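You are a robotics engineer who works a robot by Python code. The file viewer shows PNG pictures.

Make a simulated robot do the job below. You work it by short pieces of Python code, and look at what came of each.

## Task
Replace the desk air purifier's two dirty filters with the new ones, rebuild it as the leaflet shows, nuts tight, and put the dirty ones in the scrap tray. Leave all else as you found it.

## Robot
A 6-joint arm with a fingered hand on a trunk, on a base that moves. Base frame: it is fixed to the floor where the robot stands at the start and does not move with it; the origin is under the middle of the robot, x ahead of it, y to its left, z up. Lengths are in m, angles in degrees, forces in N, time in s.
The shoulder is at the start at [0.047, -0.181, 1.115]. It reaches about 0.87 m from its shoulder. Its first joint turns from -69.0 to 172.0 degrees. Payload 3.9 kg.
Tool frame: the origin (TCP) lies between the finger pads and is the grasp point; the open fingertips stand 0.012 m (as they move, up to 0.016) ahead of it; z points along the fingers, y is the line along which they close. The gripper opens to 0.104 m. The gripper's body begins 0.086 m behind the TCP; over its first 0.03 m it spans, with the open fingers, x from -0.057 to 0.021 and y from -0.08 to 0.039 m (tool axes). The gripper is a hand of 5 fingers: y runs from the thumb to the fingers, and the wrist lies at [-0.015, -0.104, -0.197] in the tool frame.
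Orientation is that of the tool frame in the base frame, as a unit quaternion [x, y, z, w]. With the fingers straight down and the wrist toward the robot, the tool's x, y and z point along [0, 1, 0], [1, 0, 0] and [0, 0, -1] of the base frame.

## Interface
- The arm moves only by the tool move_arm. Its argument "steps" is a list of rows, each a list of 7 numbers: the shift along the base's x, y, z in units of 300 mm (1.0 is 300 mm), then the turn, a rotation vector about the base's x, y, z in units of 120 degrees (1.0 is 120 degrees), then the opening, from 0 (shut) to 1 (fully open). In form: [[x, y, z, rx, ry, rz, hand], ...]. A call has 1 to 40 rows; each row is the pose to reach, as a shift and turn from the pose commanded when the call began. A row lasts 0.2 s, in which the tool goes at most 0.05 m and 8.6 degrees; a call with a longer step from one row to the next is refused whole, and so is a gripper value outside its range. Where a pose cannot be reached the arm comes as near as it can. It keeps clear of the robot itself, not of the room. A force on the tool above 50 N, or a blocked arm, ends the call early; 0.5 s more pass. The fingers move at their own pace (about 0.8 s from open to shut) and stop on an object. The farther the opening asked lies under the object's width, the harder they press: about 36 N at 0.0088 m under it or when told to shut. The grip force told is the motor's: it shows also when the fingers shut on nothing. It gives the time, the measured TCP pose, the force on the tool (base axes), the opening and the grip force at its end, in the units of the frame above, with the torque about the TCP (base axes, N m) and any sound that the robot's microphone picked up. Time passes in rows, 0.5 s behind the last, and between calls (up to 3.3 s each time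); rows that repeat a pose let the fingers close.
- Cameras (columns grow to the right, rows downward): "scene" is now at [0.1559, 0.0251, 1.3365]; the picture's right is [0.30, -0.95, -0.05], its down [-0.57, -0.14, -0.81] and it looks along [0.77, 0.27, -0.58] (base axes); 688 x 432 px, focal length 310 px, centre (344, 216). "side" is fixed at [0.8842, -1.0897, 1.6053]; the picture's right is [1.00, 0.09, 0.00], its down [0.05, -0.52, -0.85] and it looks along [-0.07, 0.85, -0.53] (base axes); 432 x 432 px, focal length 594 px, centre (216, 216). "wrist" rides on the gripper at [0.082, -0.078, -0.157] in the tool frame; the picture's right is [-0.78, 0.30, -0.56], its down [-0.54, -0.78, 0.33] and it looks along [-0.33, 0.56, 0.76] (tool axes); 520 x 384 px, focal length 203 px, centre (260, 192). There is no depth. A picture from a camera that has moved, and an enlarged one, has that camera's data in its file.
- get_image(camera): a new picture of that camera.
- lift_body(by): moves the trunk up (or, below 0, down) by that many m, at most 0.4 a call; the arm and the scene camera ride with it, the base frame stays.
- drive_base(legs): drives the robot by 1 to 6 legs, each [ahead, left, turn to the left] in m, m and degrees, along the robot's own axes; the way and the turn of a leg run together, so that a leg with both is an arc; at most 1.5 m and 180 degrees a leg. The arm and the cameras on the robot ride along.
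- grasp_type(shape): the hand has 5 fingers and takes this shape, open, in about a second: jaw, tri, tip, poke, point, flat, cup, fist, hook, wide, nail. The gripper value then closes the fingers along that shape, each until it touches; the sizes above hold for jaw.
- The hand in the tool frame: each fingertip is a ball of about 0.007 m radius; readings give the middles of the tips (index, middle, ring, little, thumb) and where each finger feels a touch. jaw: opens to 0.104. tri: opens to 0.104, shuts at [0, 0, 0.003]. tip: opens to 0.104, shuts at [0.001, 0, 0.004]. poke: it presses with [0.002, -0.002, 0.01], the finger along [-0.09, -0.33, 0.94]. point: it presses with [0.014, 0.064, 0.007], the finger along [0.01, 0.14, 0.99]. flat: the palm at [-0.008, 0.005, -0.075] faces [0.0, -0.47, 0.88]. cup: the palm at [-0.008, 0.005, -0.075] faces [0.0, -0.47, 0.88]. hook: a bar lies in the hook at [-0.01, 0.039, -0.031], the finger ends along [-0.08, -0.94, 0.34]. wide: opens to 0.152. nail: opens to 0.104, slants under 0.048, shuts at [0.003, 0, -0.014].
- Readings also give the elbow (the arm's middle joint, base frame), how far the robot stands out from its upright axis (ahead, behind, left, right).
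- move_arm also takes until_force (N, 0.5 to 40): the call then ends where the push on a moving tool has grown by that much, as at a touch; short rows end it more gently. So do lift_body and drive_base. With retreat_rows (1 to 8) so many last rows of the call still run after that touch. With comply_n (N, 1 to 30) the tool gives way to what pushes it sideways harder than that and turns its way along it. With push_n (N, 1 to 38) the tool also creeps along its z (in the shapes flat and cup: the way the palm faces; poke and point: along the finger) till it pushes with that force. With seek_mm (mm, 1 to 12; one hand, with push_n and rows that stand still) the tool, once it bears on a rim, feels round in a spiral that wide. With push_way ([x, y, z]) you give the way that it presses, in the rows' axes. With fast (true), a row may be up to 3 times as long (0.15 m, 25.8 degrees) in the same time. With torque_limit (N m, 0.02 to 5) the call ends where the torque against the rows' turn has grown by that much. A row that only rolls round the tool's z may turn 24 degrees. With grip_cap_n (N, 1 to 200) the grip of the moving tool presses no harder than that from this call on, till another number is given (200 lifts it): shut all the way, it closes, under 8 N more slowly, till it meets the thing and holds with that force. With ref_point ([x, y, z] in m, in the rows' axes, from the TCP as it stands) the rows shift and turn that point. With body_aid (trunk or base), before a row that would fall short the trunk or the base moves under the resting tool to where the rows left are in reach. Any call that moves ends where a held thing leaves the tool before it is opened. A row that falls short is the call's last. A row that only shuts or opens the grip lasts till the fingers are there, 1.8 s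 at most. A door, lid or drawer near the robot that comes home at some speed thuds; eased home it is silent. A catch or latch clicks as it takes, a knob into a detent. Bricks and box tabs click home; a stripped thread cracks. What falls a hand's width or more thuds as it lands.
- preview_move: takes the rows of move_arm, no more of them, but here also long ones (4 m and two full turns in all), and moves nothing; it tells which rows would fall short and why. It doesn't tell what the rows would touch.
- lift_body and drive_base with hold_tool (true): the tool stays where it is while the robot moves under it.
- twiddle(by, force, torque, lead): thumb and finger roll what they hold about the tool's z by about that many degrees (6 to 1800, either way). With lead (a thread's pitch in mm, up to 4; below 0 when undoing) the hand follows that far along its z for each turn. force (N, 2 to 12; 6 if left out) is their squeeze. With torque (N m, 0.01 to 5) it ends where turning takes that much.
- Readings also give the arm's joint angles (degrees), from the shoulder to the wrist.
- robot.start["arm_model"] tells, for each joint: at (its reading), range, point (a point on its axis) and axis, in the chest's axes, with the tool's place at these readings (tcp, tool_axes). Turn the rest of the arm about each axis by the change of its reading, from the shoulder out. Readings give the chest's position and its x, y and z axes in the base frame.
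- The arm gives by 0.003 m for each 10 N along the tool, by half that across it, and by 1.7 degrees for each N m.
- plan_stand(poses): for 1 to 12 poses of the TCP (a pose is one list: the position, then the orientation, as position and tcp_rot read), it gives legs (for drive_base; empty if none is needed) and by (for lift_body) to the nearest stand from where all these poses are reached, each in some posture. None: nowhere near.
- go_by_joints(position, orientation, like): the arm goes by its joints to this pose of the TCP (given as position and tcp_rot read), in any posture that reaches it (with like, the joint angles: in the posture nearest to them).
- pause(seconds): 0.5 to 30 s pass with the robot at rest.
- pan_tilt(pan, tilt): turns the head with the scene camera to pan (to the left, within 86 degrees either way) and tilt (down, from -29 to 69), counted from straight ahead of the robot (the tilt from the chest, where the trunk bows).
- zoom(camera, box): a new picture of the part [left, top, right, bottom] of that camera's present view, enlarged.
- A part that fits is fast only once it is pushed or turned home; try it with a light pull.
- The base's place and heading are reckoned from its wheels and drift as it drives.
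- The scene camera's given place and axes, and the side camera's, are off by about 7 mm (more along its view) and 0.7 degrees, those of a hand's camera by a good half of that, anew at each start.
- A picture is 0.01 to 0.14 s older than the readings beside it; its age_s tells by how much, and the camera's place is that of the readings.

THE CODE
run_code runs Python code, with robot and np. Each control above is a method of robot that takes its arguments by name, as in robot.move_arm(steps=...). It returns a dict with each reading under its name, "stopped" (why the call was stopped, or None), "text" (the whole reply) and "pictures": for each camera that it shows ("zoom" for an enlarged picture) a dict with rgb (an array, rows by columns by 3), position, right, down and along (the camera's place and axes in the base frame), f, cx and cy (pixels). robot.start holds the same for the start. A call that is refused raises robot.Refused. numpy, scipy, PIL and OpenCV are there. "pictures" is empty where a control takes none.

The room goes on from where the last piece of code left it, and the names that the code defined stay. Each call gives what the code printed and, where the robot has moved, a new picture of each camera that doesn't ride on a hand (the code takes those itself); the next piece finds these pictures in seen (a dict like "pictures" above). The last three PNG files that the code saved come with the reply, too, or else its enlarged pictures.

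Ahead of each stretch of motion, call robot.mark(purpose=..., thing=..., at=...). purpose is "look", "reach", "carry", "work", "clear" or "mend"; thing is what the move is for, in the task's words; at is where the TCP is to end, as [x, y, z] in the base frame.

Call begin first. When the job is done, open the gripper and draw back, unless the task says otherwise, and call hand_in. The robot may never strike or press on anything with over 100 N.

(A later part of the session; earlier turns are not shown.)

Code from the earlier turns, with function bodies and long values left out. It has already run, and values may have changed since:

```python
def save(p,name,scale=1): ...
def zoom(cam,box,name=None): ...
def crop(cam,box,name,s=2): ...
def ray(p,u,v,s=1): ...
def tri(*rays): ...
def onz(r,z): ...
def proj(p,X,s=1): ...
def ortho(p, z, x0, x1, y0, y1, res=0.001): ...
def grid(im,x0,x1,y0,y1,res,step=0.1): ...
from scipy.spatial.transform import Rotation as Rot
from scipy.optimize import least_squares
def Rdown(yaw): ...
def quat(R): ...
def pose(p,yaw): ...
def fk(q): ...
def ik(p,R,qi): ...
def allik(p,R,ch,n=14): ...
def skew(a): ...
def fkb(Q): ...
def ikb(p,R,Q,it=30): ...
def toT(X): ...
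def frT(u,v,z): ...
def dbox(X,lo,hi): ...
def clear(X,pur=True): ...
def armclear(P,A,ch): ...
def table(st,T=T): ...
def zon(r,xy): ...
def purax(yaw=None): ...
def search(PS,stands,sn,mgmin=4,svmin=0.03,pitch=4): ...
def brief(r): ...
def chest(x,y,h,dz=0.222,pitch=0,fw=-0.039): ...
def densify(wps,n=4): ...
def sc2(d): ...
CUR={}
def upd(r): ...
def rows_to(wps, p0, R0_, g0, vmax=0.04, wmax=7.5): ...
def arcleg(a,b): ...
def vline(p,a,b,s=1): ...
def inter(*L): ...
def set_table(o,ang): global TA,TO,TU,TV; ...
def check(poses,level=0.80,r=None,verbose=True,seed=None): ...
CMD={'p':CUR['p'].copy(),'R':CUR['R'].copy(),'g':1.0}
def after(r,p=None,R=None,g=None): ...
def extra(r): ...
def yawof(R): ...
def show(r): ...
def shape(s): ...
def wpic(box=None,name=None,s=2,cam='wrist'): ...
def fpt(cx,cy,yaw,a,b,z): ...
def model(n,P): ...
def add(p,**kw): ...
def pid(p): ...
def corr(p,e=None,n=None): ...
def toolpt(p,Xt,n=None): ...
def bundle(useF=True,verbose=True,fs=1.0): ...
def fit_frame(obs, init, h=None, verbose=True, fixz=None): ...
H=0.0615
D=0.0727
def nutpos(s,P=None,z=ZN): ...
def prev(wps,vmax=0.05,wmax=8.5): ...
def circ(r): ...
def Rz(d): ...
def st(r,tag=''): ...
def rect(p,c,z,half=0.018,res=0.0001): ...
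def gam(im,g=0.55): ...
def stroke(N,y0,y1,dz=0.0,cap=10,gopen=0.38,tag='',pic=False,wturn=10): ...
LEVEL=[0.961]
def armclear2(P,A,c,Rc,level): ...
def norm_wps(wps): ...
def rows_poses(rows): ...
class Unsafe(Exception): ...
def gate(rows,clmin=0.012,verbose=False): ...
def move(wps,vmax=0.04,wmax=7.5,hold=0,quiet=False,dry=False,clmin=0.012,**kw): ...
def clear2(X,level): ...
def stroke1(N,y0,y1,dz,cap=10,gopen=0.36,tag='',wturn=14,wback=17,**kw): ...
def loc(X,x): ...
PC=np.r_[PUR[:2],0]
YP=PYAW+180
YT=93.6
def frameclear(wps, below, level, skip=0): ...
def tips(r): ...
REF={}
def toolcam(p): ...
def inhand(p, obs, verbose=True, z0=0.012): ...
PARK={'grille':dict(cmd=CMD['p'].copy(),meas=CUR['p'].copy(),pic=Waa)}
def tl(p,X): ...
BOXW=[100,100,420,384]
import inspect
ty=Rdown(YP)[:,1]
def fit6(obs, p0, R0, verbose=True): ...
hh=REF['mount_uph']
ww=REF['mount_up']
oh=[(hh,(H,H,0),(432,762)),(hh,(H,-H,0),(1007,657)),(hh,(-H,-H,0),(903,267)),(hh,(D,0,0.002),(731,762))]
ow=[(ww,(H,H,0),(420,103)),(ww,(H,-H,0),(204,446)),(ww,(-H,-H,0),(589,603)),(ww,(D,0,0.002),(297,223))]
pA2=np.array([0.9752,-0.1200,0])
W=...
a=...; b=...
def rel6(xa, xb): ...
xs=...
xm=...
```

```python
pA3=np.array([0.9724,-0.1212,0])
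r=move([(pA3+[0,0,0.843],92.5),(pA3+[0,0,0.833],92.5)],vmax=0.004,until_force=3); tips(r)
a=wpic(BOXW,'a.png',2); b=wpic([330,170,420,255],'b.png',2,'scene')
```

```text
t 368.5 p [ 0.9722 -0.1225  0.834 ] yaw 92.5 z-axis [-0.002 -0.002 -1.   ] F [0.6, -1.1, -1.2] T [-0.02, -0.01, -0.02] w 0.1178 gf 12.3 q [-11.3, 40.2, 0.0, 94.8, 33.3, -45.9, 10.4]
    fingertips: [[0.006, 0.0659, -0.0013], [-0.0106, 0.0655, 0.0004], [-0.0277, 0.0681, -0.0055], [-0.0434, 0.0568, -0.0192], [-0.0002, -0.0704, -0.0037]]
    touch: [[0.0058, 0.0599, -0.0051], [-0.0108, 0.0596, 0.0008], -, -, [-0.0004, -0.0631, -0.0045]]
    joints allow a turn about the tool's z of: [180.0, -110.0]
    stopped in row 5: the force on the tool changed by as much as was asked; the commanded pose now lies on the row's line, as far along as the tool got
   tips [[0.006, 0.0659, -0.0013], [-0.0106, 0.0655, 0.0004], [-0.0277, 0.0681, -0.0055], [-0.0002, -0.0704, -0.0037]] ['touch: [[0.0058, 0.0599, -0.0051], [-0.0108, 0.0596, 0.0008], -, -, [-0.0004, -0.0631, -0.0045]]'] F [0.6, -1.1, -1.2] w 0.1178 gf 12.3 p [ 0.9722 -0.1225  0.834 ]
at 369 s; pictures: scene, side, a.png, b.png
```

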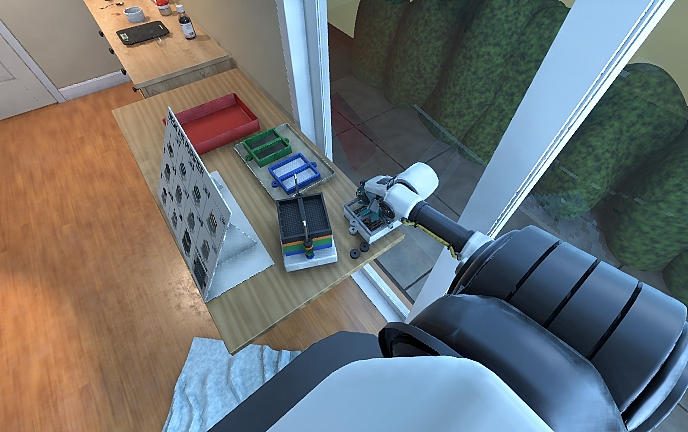

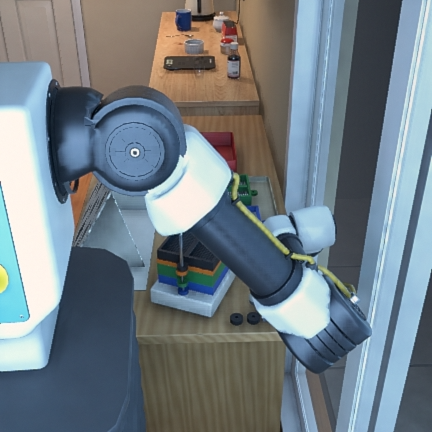

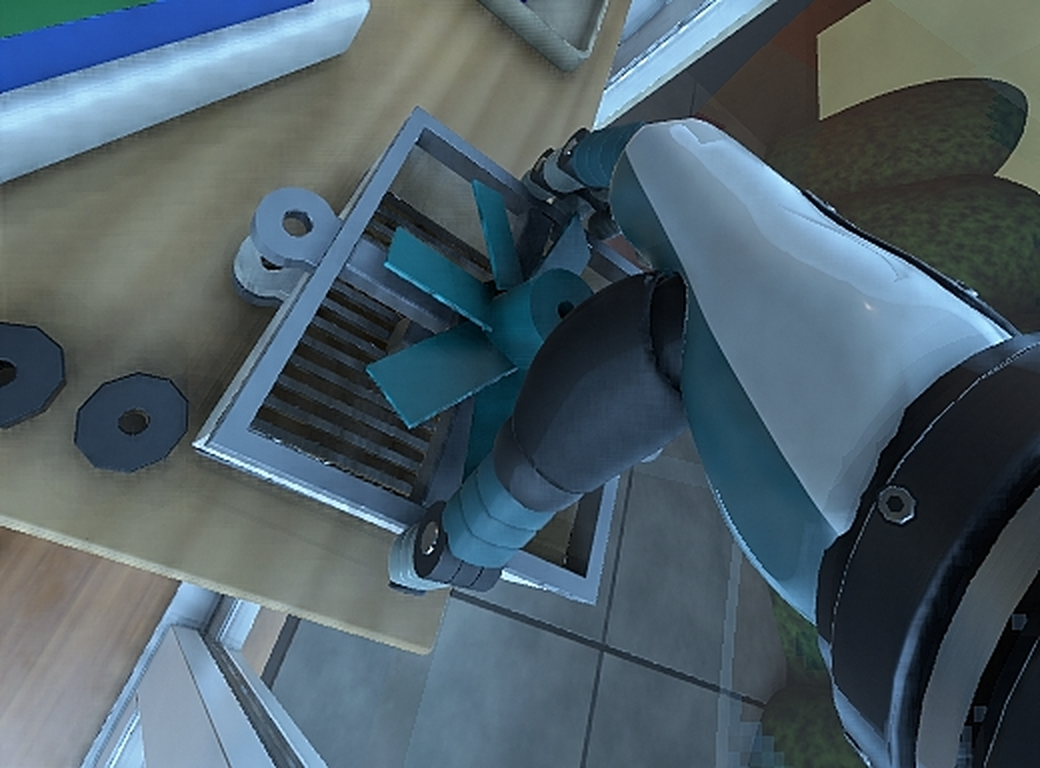

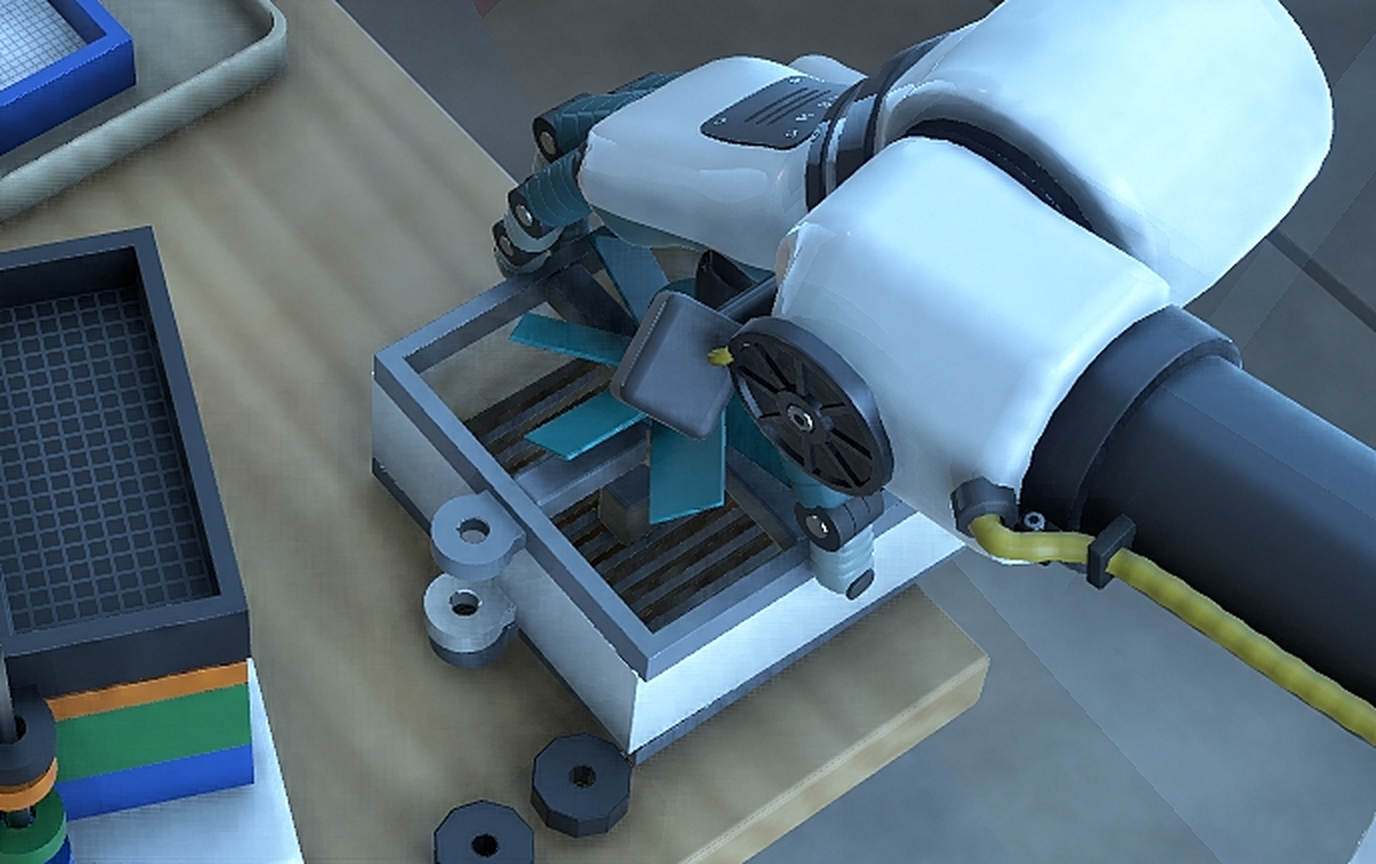

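```python
PARK['mount']=dict(cmd=CMD['p'].copy(),yaw=yawof(CMD['R']),meas=CUR['p'].copy(),pic=a)
robot.mark(purpose='clear',thing='motor mount with fan',at=[float(v) for v in CMD['p']+[0,0.005,0.04]])
p0=CMD['p'].copy()
r=move([(p0,CMD['R'],0.92)],quiet=True); tips(r)
robot.mark(purpose='reach',thing='black carbon filter',at=[PC[0],PC[1],0.90])
W=[(p0+[0,0.003,0.038],93,0.92),(frT(0.478,0.165,0.922),97),(frT(0.42,0.185,0.992),120),(PC+[0,0,0.992],YP)]
r=move(W,vmax=0.04,wmax=7.5)
shape('tri')
a=wpic(BOXW,'a.png',2); b=wpic([255,160,345,245],'b.png',2,'scene'); c=wpic([330,170,420,255],'c.png',2,'scene')
```

```text
tips [[0.0061, 0.0775, -0.0085], [-0.0107, 0.0786, -0.0074], [-0.0271, 0.0773, -0.0116], [0.0003, -0.0783, -0.009]] [] F [-0.07, 0.4, -0.02] w 0.1405 gf 0.2 p [ 0.972  -0.1222  0.8337]
t 373.8 p [ 0.7779 -0.0748  0.9926] yaw 160.2 z-axis [-0.004  0.002 -1.   ] F [-0.1, -0.8, 0.3] T [0.01, 0.01, 0.0] w 0.1405 gf 0.1 q [20.0, 27.5, 0.0, 103.7, 61.1, -97.5, -45.2]
    fingertips: [[0.0061, 0.0775, -0.0085], [-0.0107, 0.0786, -0.0074], [-0.0271, 0.0773, -0.0116], [-0.0437, 0.0731, -0.033], [0.0003, -0.0783, -0.009]]
    joints allow a turn about the tool's z of: [110.0, -30.0]
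t 374.7 p [ 0.7779 -0.0749  0.9926] yaw 160.2 z-axis [-0.004  0.002 -1.   ] F [-0.3, -0.7, -0.2] T [0.02, -0.01, 0.0] w 0.0975 gf 0.0 q [20.0, 27.5, 0.0, 103.7, 61.1, -97.5, -45.2]
    fingertips: [[0.0075, 0.0578, 0.0035], [-0.0085, 0.0605, 0.0044], [-0.0248, -0.0066, -0.0522], [-0.0368, -0.0079, -0.0557], [0.0009, -0.059, 0.0004]]
at 375 s; pictures: scene, side, a.png, b.png, c.png
```

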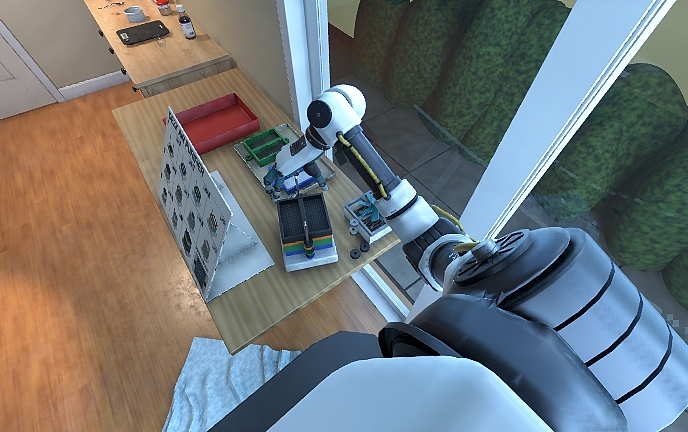

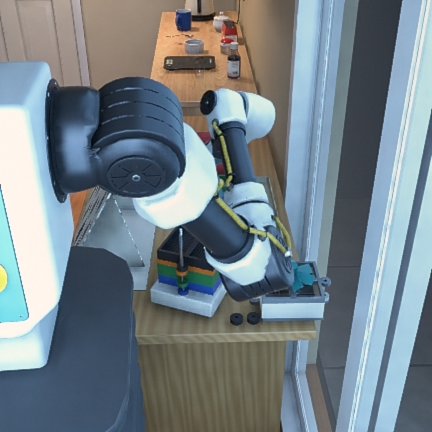

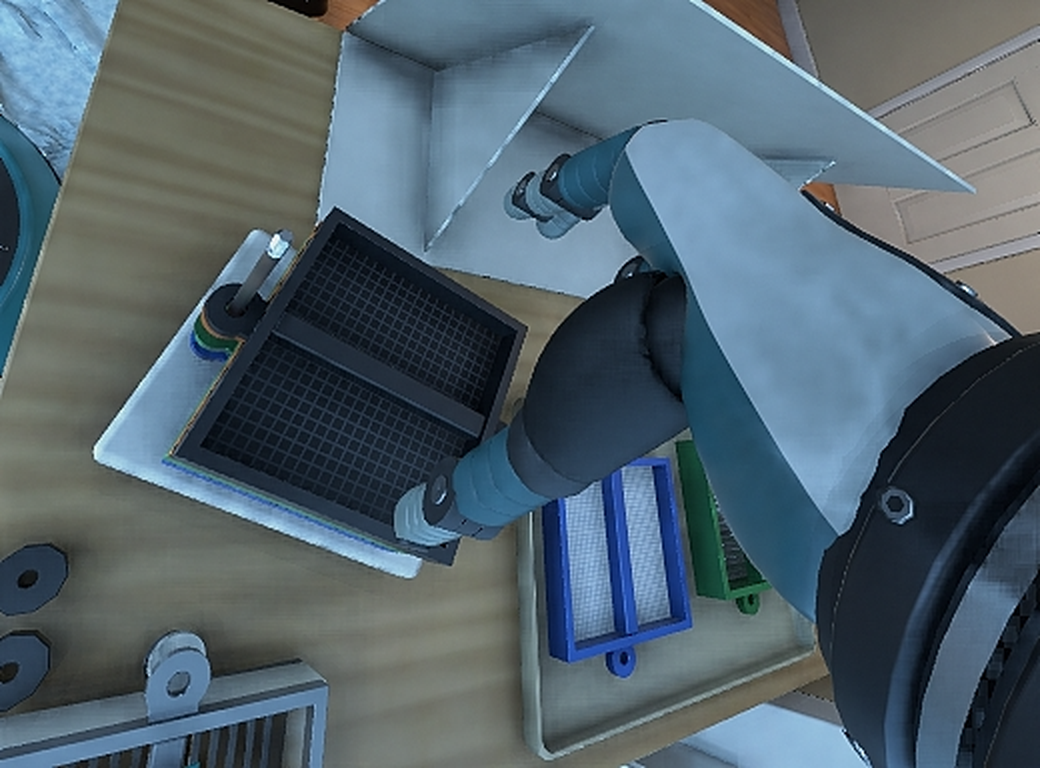

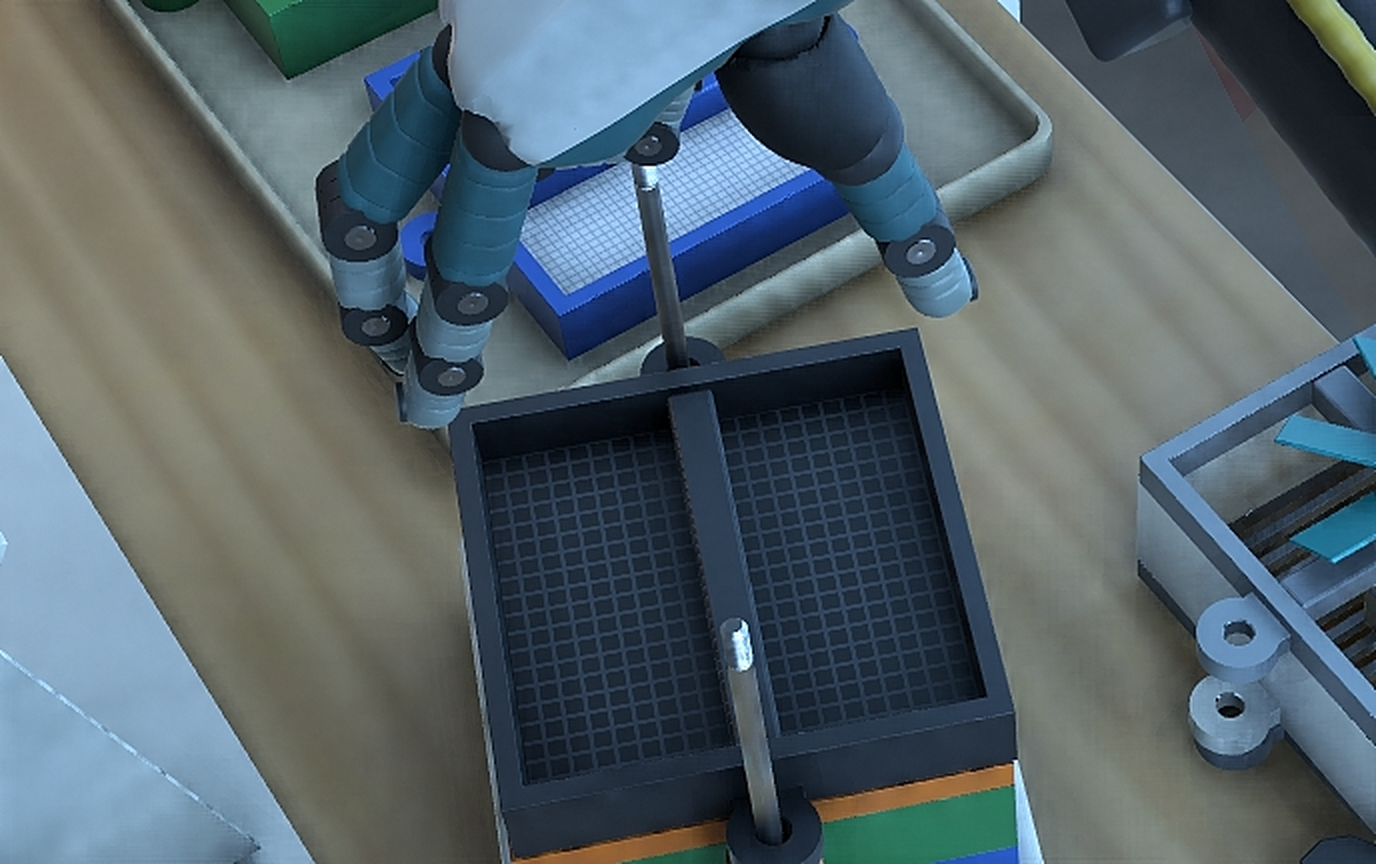

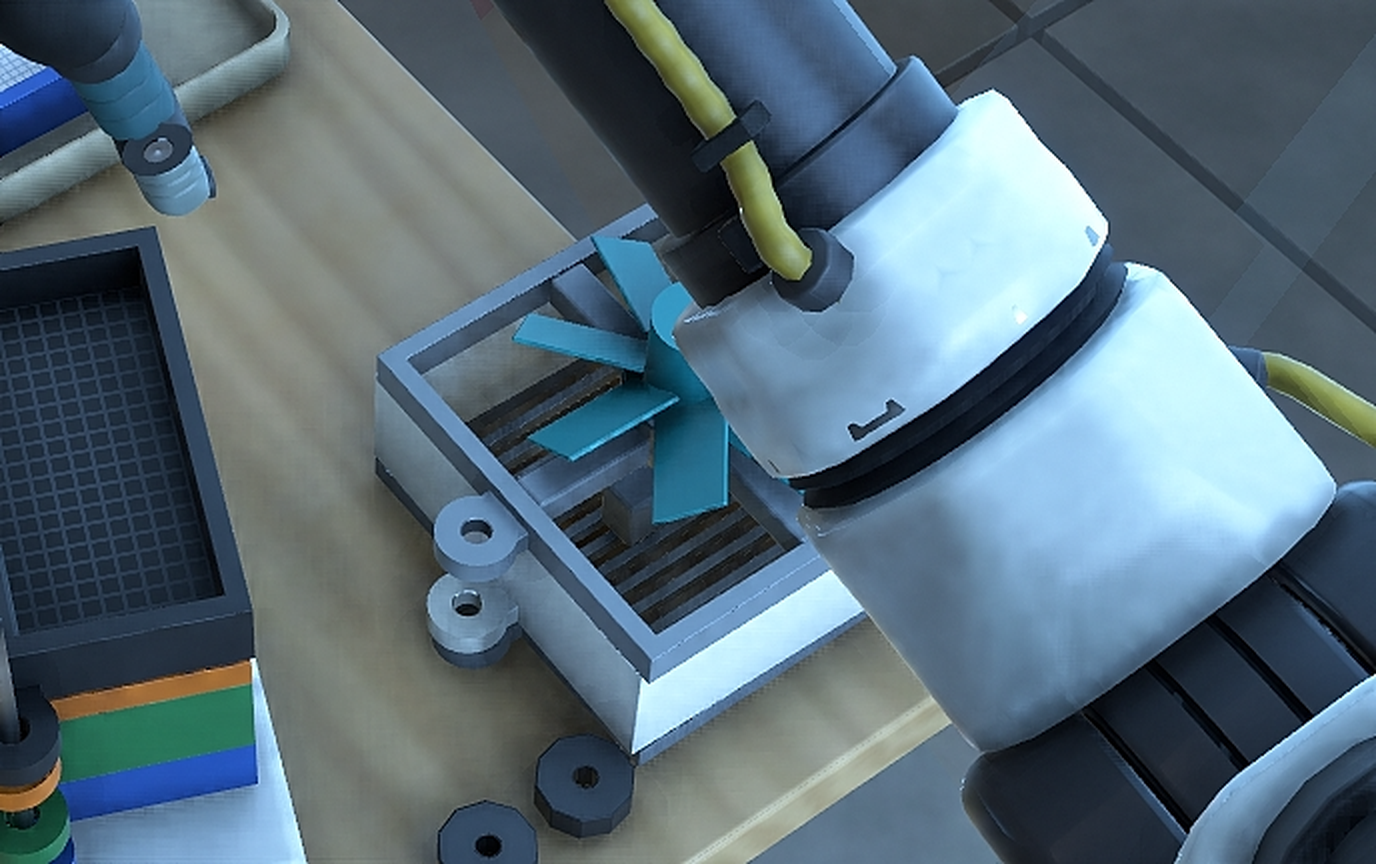

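```python
R0=Rdown(YP); P0=PC+[0,0,0.90]
xb=fit6([(b,(H,H,0),(502,811)),(b,(H,-H,0),(1015,711)),(b,(-H,-H,0),(918,328)),(b,(-H,H,0),(450,412)),(a,(H,H,0),(334,207)),(a,(H,-H,0),(171,453)),(a,(-H,-H,0),(451,565)),(a,(-H,H,0),(528,327))],P0,R0)
Rb=R0@Rot.from_rotvec(xb[3:]).as_matrix(); Pb=P0+R0@xb[:3]
def onplane(p,uv,P,R,ax,val):
    o,d=ray(corr(p),uv[0],uv[1],2); o=(o-P)@R; d=d@R; return o+d*(val-o[ax])/d[ax]
print('inner top far right',onplane(b,(901,346),Pb,Rb,2,0))
print('mesh far right',onplane(b,(905,387),Pb,Rb,0,-0.0565), onplane(b,(720,418),Pb,Rb,0,-0.0565))
print('bar far end',onplane(b,(669,396),Pb,Rb,0,-0.0565), onplane(b,(712,390),Pb,Rb,0,-0.0565))
print('near face bottom',onplane(b,(1014,763),Pb,Rb,0,H))
print(R0[:,1],R0[:,0])
```

```text
mm [ 1.8 -1.3 -3.7] deg [0.6 0.5 0.2] res [-1.4  1.   0.2  0.2  1.2  0.2 -2.4  0.7  0.1 -2.1  0.8  1.9  0.4  4.1
 -0.2  0.8]
inner top far right [-0.0566 -0.0558  0.    ]
mesh far right [-0.0565 -0.0557  0.0167] [-0.0565 -0.0064  0.0156]
bar far end [-0.0565  0.0054  0.0031] [-0.0565 -0.0057  0.0038]
near face bottom [ 0.0615 -0.0604  0.0226]
[-0.9418  0.3363  0.    ] [-0.3363 -0.9418 -0.    ]
at 375 s; pictures: none, as the robot has not moved
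```

```python
pb=np.array([Pb[0],Pb[1],0])+R0[:,0]*0.0+ty*0.0005
print(pb)
r=move([(pb+[0,0,0.914],YP,0.28)],vmax=0.025,quiet=True); tips(r)
r=move([(pb+[0,0,0.9005],YP,0.28)],vmax=0.005,until_force=3); tips(r)
a=wpic(BOXW,'a.png',2); b=wpic([255,160,345,245],'b.png',2,'scene')
```

```text
[ 0.7773 -0.0775  0.    ]
Traceback (most recent call last):
  File "code98", line 3, in <module>
    r=move([(pb+[0,0,0.914],YP,0.28)],vmax=0.025,quiet=True); tips(r)
  File "code61", line 43, in move
    if not ok: raise Unsafe(msg)
               ^^^^^^^^^^^^^^^^^
Unsafe: err 0.0000 cl -0.044 mg 8.4 sv 0.114 | every row is in reach
at 375 s; pictures: scene, side
```

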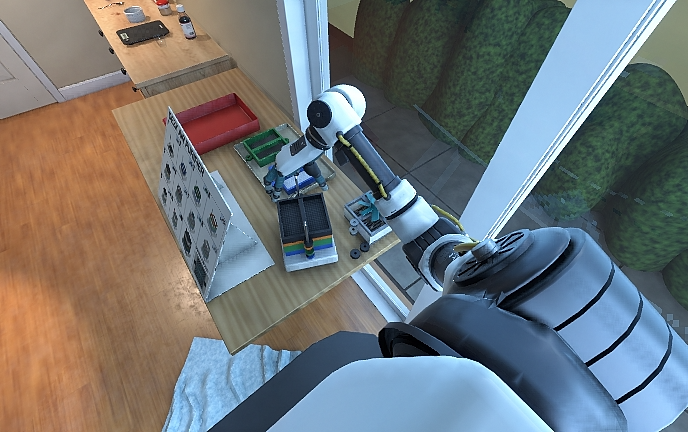

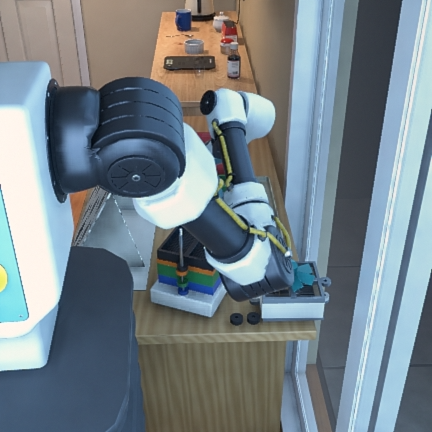

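```python
import re
am=robot.start['arm_model']; print(am['tcp'],am['tool_axes'])
used=set()
for n,f in list(globals().items()):
    if inspect.isfunction(f) and f.__module__ in (None,'__main__','builtins') or (inspect.isfunction(f) and f.__globals__ is globals()):
        def names(co):
            s=set(co.co_names)
            for k in co.co_consts:
                if hasattr(k,'co_names'): s|=names(k)
            return s
        used|={k for k in names(f.__code__) if k in globals() and not callable(globals()[k]) and not inspect.ismodule(globals()[k])}
print(sorted(used))
```

```text
[0.5331, -0.4434, 0.0273] [[0.0009, 1.0, -0.0062], [0.9897, 0.0, 0.1431], [0.1431, -0.0062, -0.9897]]
['AX', 'AXN', 'CAL', 'CMD', 'CUR', 'D', 'FOBS', 'H', 'J', 'KS', 'LEVEL', 'NUIS', 'OBS', 'OUT', 'PC', 'PT', 'PUR', 'PYAW', 'R0', 'RNG', 'SG', 'T', 'TA', 'TCP0', 'TO', 'TU', 'TV', 'WB0', 'WP0', 'c_', 'par0', 'q0', 'rng', 'robot', 'seeds', 'x']
at 375 s; pictures: none, as the robot has not moved
```

```python
for cand in (np.array(am['tool_axes']).T,np.array(am['tool_axes'])):
    U,_,Vt=np.linalg.svd(cand); R0=U@Vt
    rr=CUR['r']; cc=np.array(rr['chest position']); Rc_=np.array(rr['chest axes']).T
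    pp,RR,_=fk(rr['joint angles']); print(cc+Rc_@pp-CUR['p'],np.degrees(Rot.from_matrix((Rc_@RR).T@CUR['R']).magnitude()))
U,_,Vt=np.linalg.svd(np.array(am['tool_axes']).T); R0=U@Vt
print(check([(pb+[0,0,0.9005],YP)],0.9))
```

```text
[-0.0041 -0.0009  0.0028] 0.1925942352503286
[-0.0041 -0.0009  0.0028] 11.961680204666907
[0.304 0.148 0.9  ] [ 16.  23.   0.  92.  55. -89. -57.] elT [ 0.36 -0.19  1.06] err 0.000 cl 0.078 mg 26 sv 0.110
(np.float64(4.870013382776807e-16), np.float64(0.0775003975555526), np.float64(25.775874264367346), np.float64(0.10976948451663968))
at 375 s; pictures: none, as the robot has not moved
```

```python
r=move([(pb+[0,0,0.914],YP,0.28)],vmax=0.025,quiet=True); tips(r)
r=move([(pb+[0,0,0.9005],YP,0.28)],vmax=0.005,until_force=3); tips(r)
a=wpic(BOXW,'a.png',2); b=wpic([255,160,345,245],'b.png',2,'scene')
```

```text
tips [[0.0073, 0.0237, 0.0044], [-0.0093, 0.0222, 0.0044], [-0.0251, -0.0072, -0.0552], [-0.0002, -0.0243, 0.0032]] [] F [-0.7, 0.5, -0.1] w 0.0348 gf 0.6 p [ 0.7768 -0.0776  0.9134]
t 377.9 p [ 0.7769 -0.0764  0.9016] yaw 160.2 z-axis [-0.004  0.002 -1.   ] F [-0.4, -0.1, -1.1] T [0.01, 0.0, -0.01] w 0.0282 gf 0.1 q [16.0, 22.6, 0.0, 93.1, 55.2, -89.2, -56.8]
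    fingertips: [[0.008, 0.0223, 0.0042], [-0.0096, 0.0221, 0.0042], [-0.0251, -0.0072, -0.0552], [-0.0359, -0.0084, -0.0621], [0.0005, -0.0226, 0.0031]]
    joints allow a turn about the tool's z of: [190.0, -40.0]
   tips [[0.008, 0.0223, 0.0042], [-0.0096, 0.0221, 0.0042], [-0.0251, -0.0072, -0.0552], [0.0005, -0.0226, 0.0031]] [] F [-0.4, -0.1, -1.1] w 0.0282 gf 0.1 p [ 0.7769 -0.0764  0.9016]
at 378 s; pictures: scene, side, a.png, b.png
```

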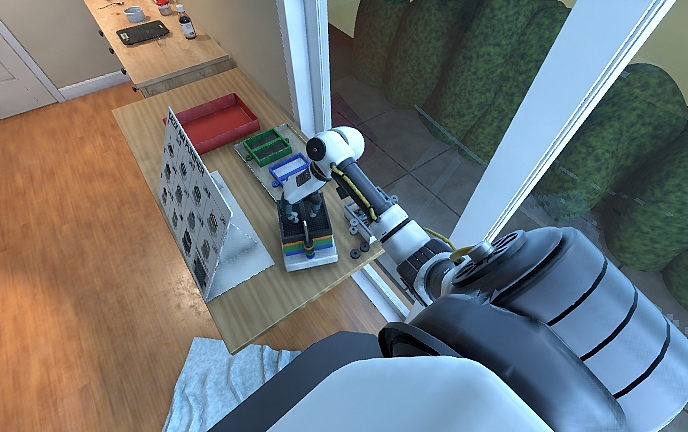

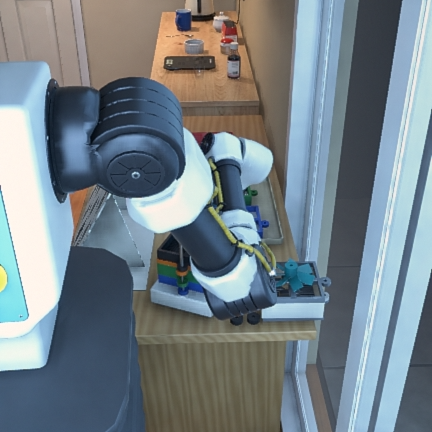

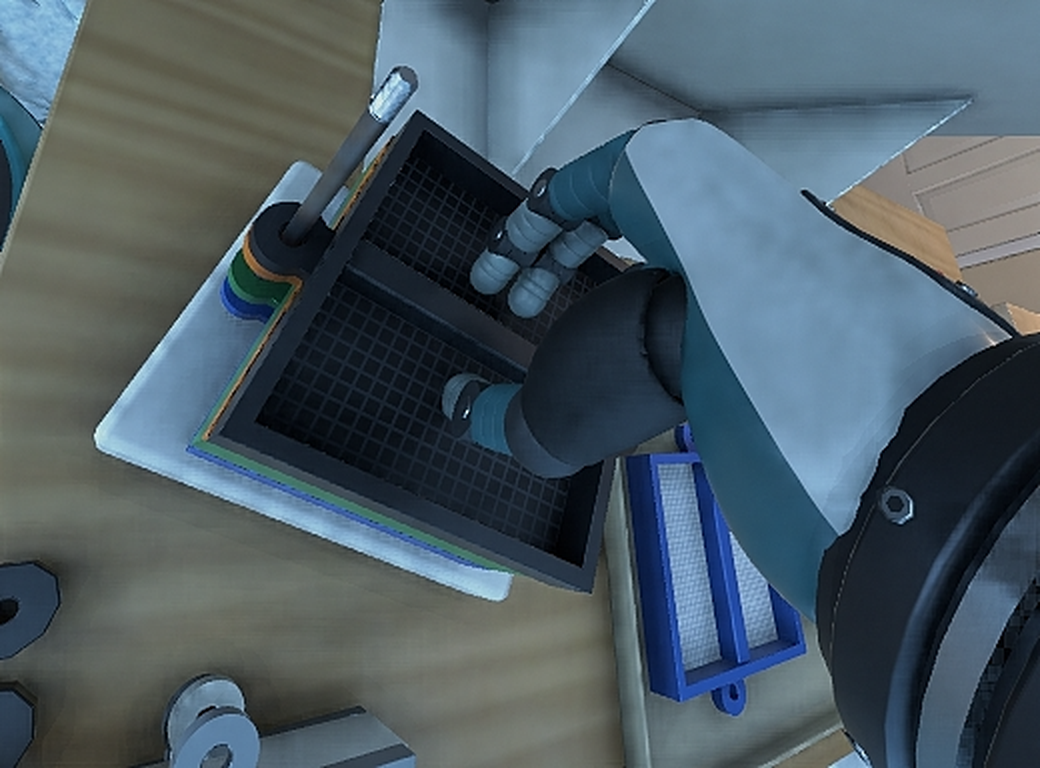

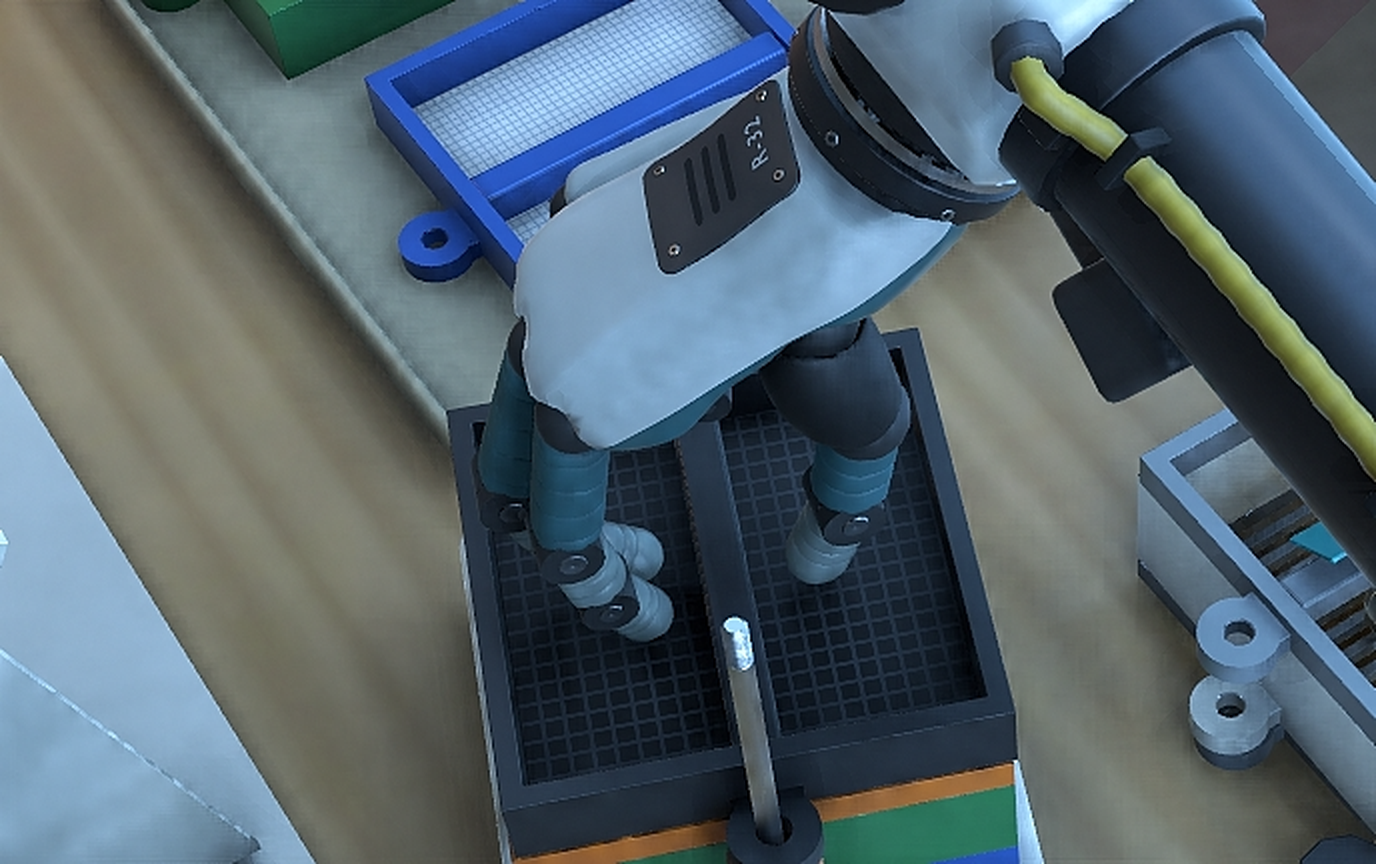

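```python
inhand(a,{(H,H,0):(418,110),(H,-H,0):(209,440),(-H,-H,0):(591,591)},z0=0)
r=move([(pb+[0,0,0.8965],YP,0.28)],vmax=0.003,until_force=2.5,quiet=True); tips(r)
pz=CMD['p'].copy()
if r['stopped']: pz[2]+=0.001
r=move([(pz,YP,0.0)],hold=2,grip_cap_n=14); tips(r)
REF['black_on']=wpic(BOXW,'a.png',2); b=wpic([255,160,345,245],'b.png',2,'scene')
```

```text
in hand mm [-0.2 -0.1 -0.6] deg [-5.3 -5.  -0.4] res [-3.4 -2.   3.3 -1.  -1.1  2.9]
STOPPED stopped in row 2: the force on the tool changed by as much as was asked; the commanded pose now lies on the row's line, as far along as the tool got
   tips [[0.008, 0.0223, 0.0042], [-0.0096, 0.0221, 0.0042], [-0.0251, -0.0072, -0.0552], [0.0005, -0.0226, 0.0031]] ['touch: [-, -, -, -, [0.0048, -0.0267, 0.0121]]'] F [-1.2, 0.1, 1.3] w 0.0283 gf 0.1 p [ 0.7786 -0.0778  0.8983]
t 380.3 p [ 0.7777 -0.0756  0.8996] yaw 160.2 z-axis [ 0.005  0.006 -1.   ] F [-0.5, 0.0, 1.5] T [-0.01, 0.04, 0.03] w 0.0059 gf 8.2 q [15.9, 22.2, 0.0, 93.1, 54.2, -89.2, -57.1]
    mean force: [-0.52, 0.4, 0.49]
    fingertips: [[0.0095, 0.0132, 0.0038], [-0.0095, 0.0123, 0.0042], [-0.0251, -0.0072, -0.0552], [-0.0359, -0.0084, -0.0621], [-0.0001, -0.0118, 0.0042]]
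    touch: [[0.0094, 0.007, 0.0045], [-0.0084, 0.0073, 0.0055], -, -, [0.0006, -0.0054, 0.0042]]
    joints allow a turn about the tool's z of: [190.0, -40.0]
   tips [[0.0095, 0.0132, 0.0038], [-0.0095, 0.0123, 0.0042], [-0.0251, -0.0072, -0.0552], [-0.0001, -0.0118, 0.0042]] ['touch: [[0.0094, 0.007, 0.0045], [-0.0084, 0.0073, 0.0055], -, -, [0.0006, -0.0054, 0.0042]]'] F [-0.52, 0.4, 0.49] w 0.0059 gf 8.2 p [ 0.7777 -0.0756  0.8996]
at 380 s; pictures: scene, side, a.png, b.png
```

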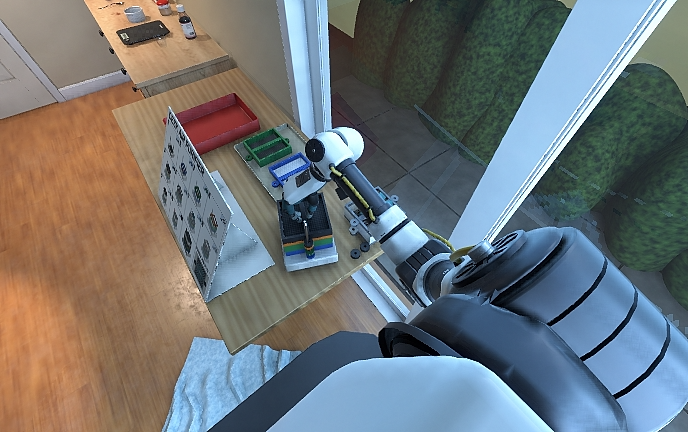

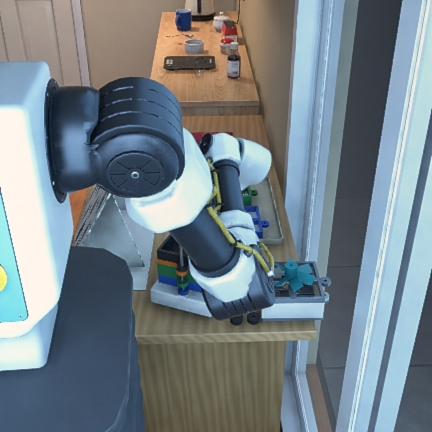

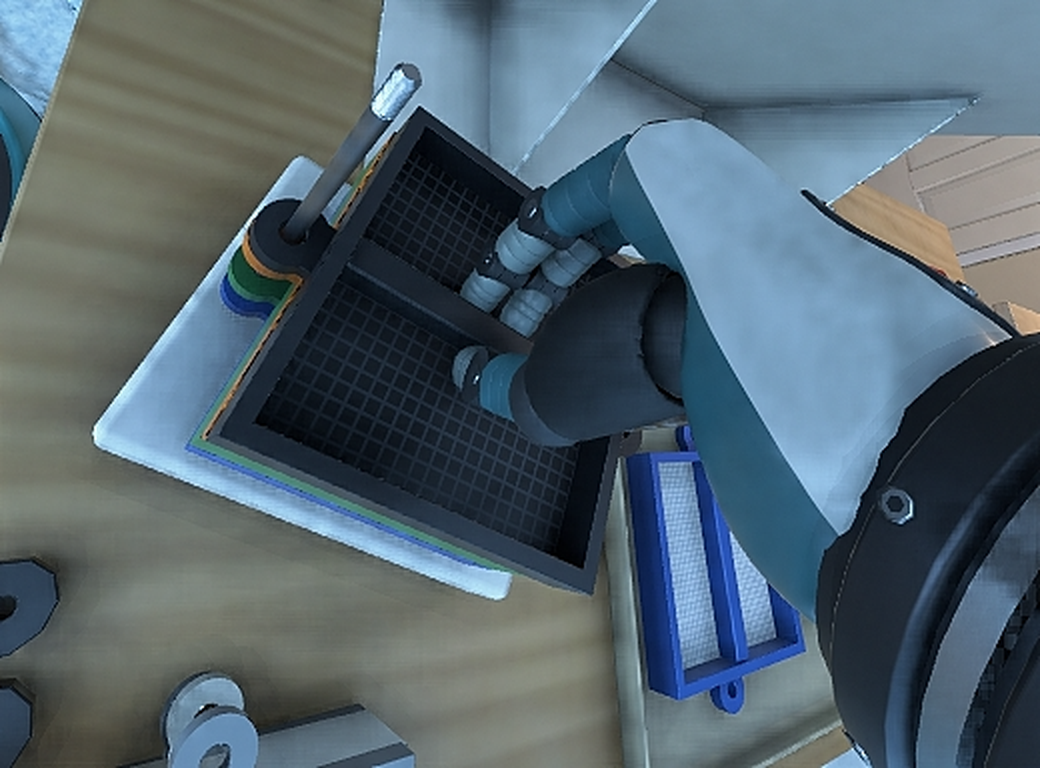

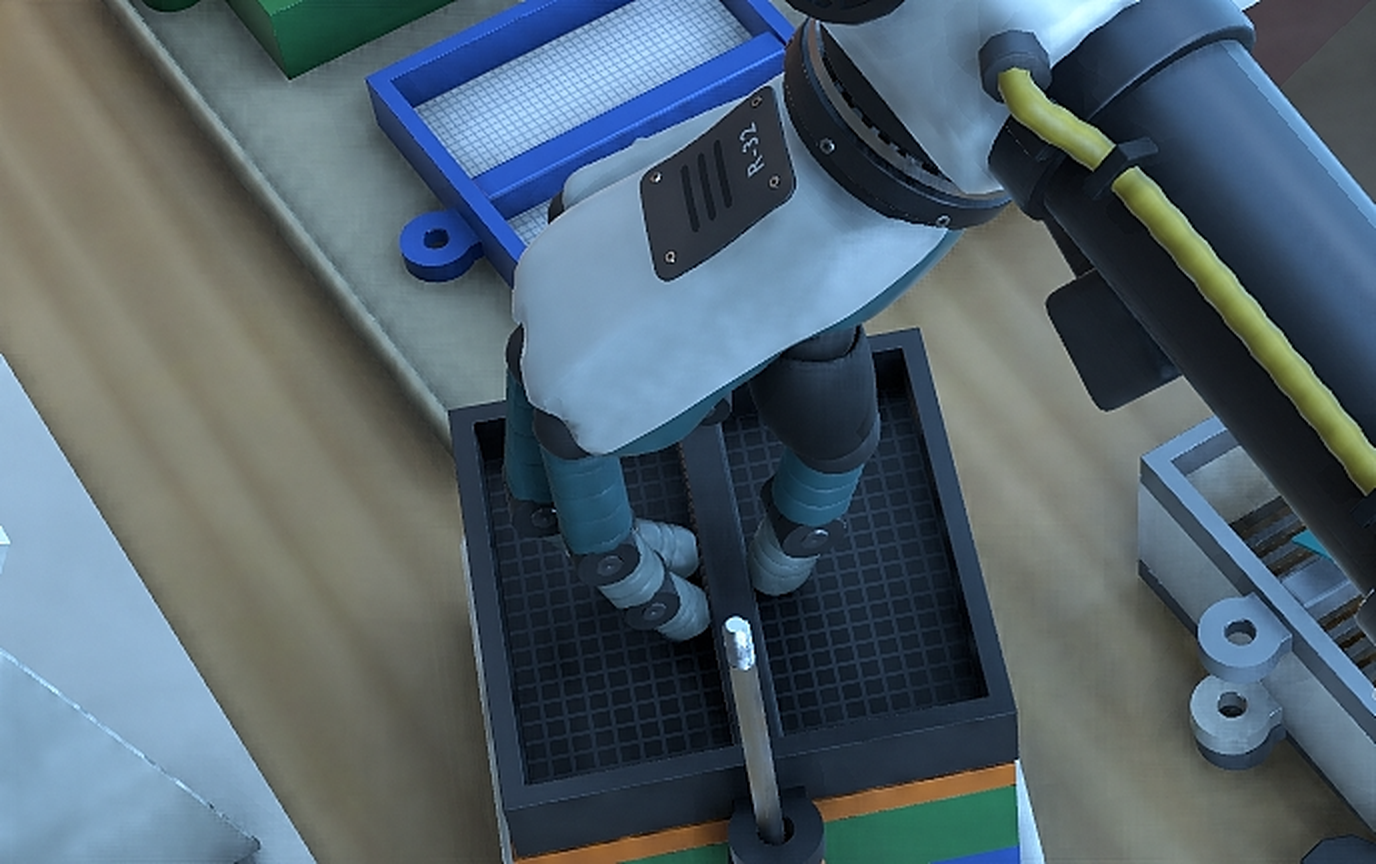

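```python
robot.mark(purpose='carry',thing='black carbon filter',at=[float(v) for v in frT(0.492,0.228,0.80)])
pz=CMD['p'].copy(); pz[2]=0
r=move([(pz+[0,0,0.915],YP,0.0)],vmax=0.008,until_force=5,quiet=True); tips(r)
if not r['stopped']:
    r=move([(pz+[0,0,1.003],YP,0.0)],vmax=0.01,hold=2,until_force=5); tips(r)
REF['black_up']=wpic(BOXW,'a.png',2); REF['black_uph']=wpic([255,140,345,225],'b.png',2,'scene')
```

```text
tips [[0.0086, 0.0104, 0.0045], [-0.008, 0.0107, 0.0034], [-0.025, -0.0072, -0.0627], [-0.0005, -0.011, 0.004]] ['touch: [[0.008, 0.0063, 0.005], [-0.0072, 0.0074, 0.003], -, -, [-0.0004, -0.0061, 0.0032]]'] F [-3.2, 1.2, -1.8] w 0.0061 gf 14.8 p [ 0.7775 -0.0764  0.9145]
t 385.6 p [ 0.7801 -0.0771  1.0029] yaw 160.2 z-axis [ 0.005  0.006 -1.   ] F [0.5, 0.6, -1.4] T [0.01, 0.03, -0.01] w 0.0055 gf 14.4 q [20.3, 28.1, 0.0, 105.3, 61.4, -98.6, -43.9]
    mean force: [-0.08, -0.03, -1.46]
    fingertips: [[0.009, 0.0105, 0.0053], [-0.0079, 0.0108, 0.0036], [-0.0257, -0.0038, -0.0659], [-0.0367, -0.0055, -0.0711], [-0.0005, -0.011, 0.004]]
    touch: [[0.0091, 0.0057, 0.0042], [-0.0085, 0.0054, 0.003], -, -, [-0.0001, -0.0062, 0.0035]]
    joints allow a turn about the tool's z of: [110.0, -20.0]
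   tips [[0.009, 0.0105, 0.0053], [-0.0079, 0.0108, 0.0036], [-0.0257, -0.0038, -0.0659], [-0.0005, -0.011, 0.004]] ['touch: [[0.0091, 0.0057, 0.0042], [-0.0085, 0.0054, 0.003], -, -, [-0.0001, -0.0062, 0.0035]]'] F [-0.08, -0.03, -1.46] w 0.0055 gf 14.4 p [ 0.7801 -0.0771  1.0029]
at 386 s; pictures: scene, side, a.png, b.png
```

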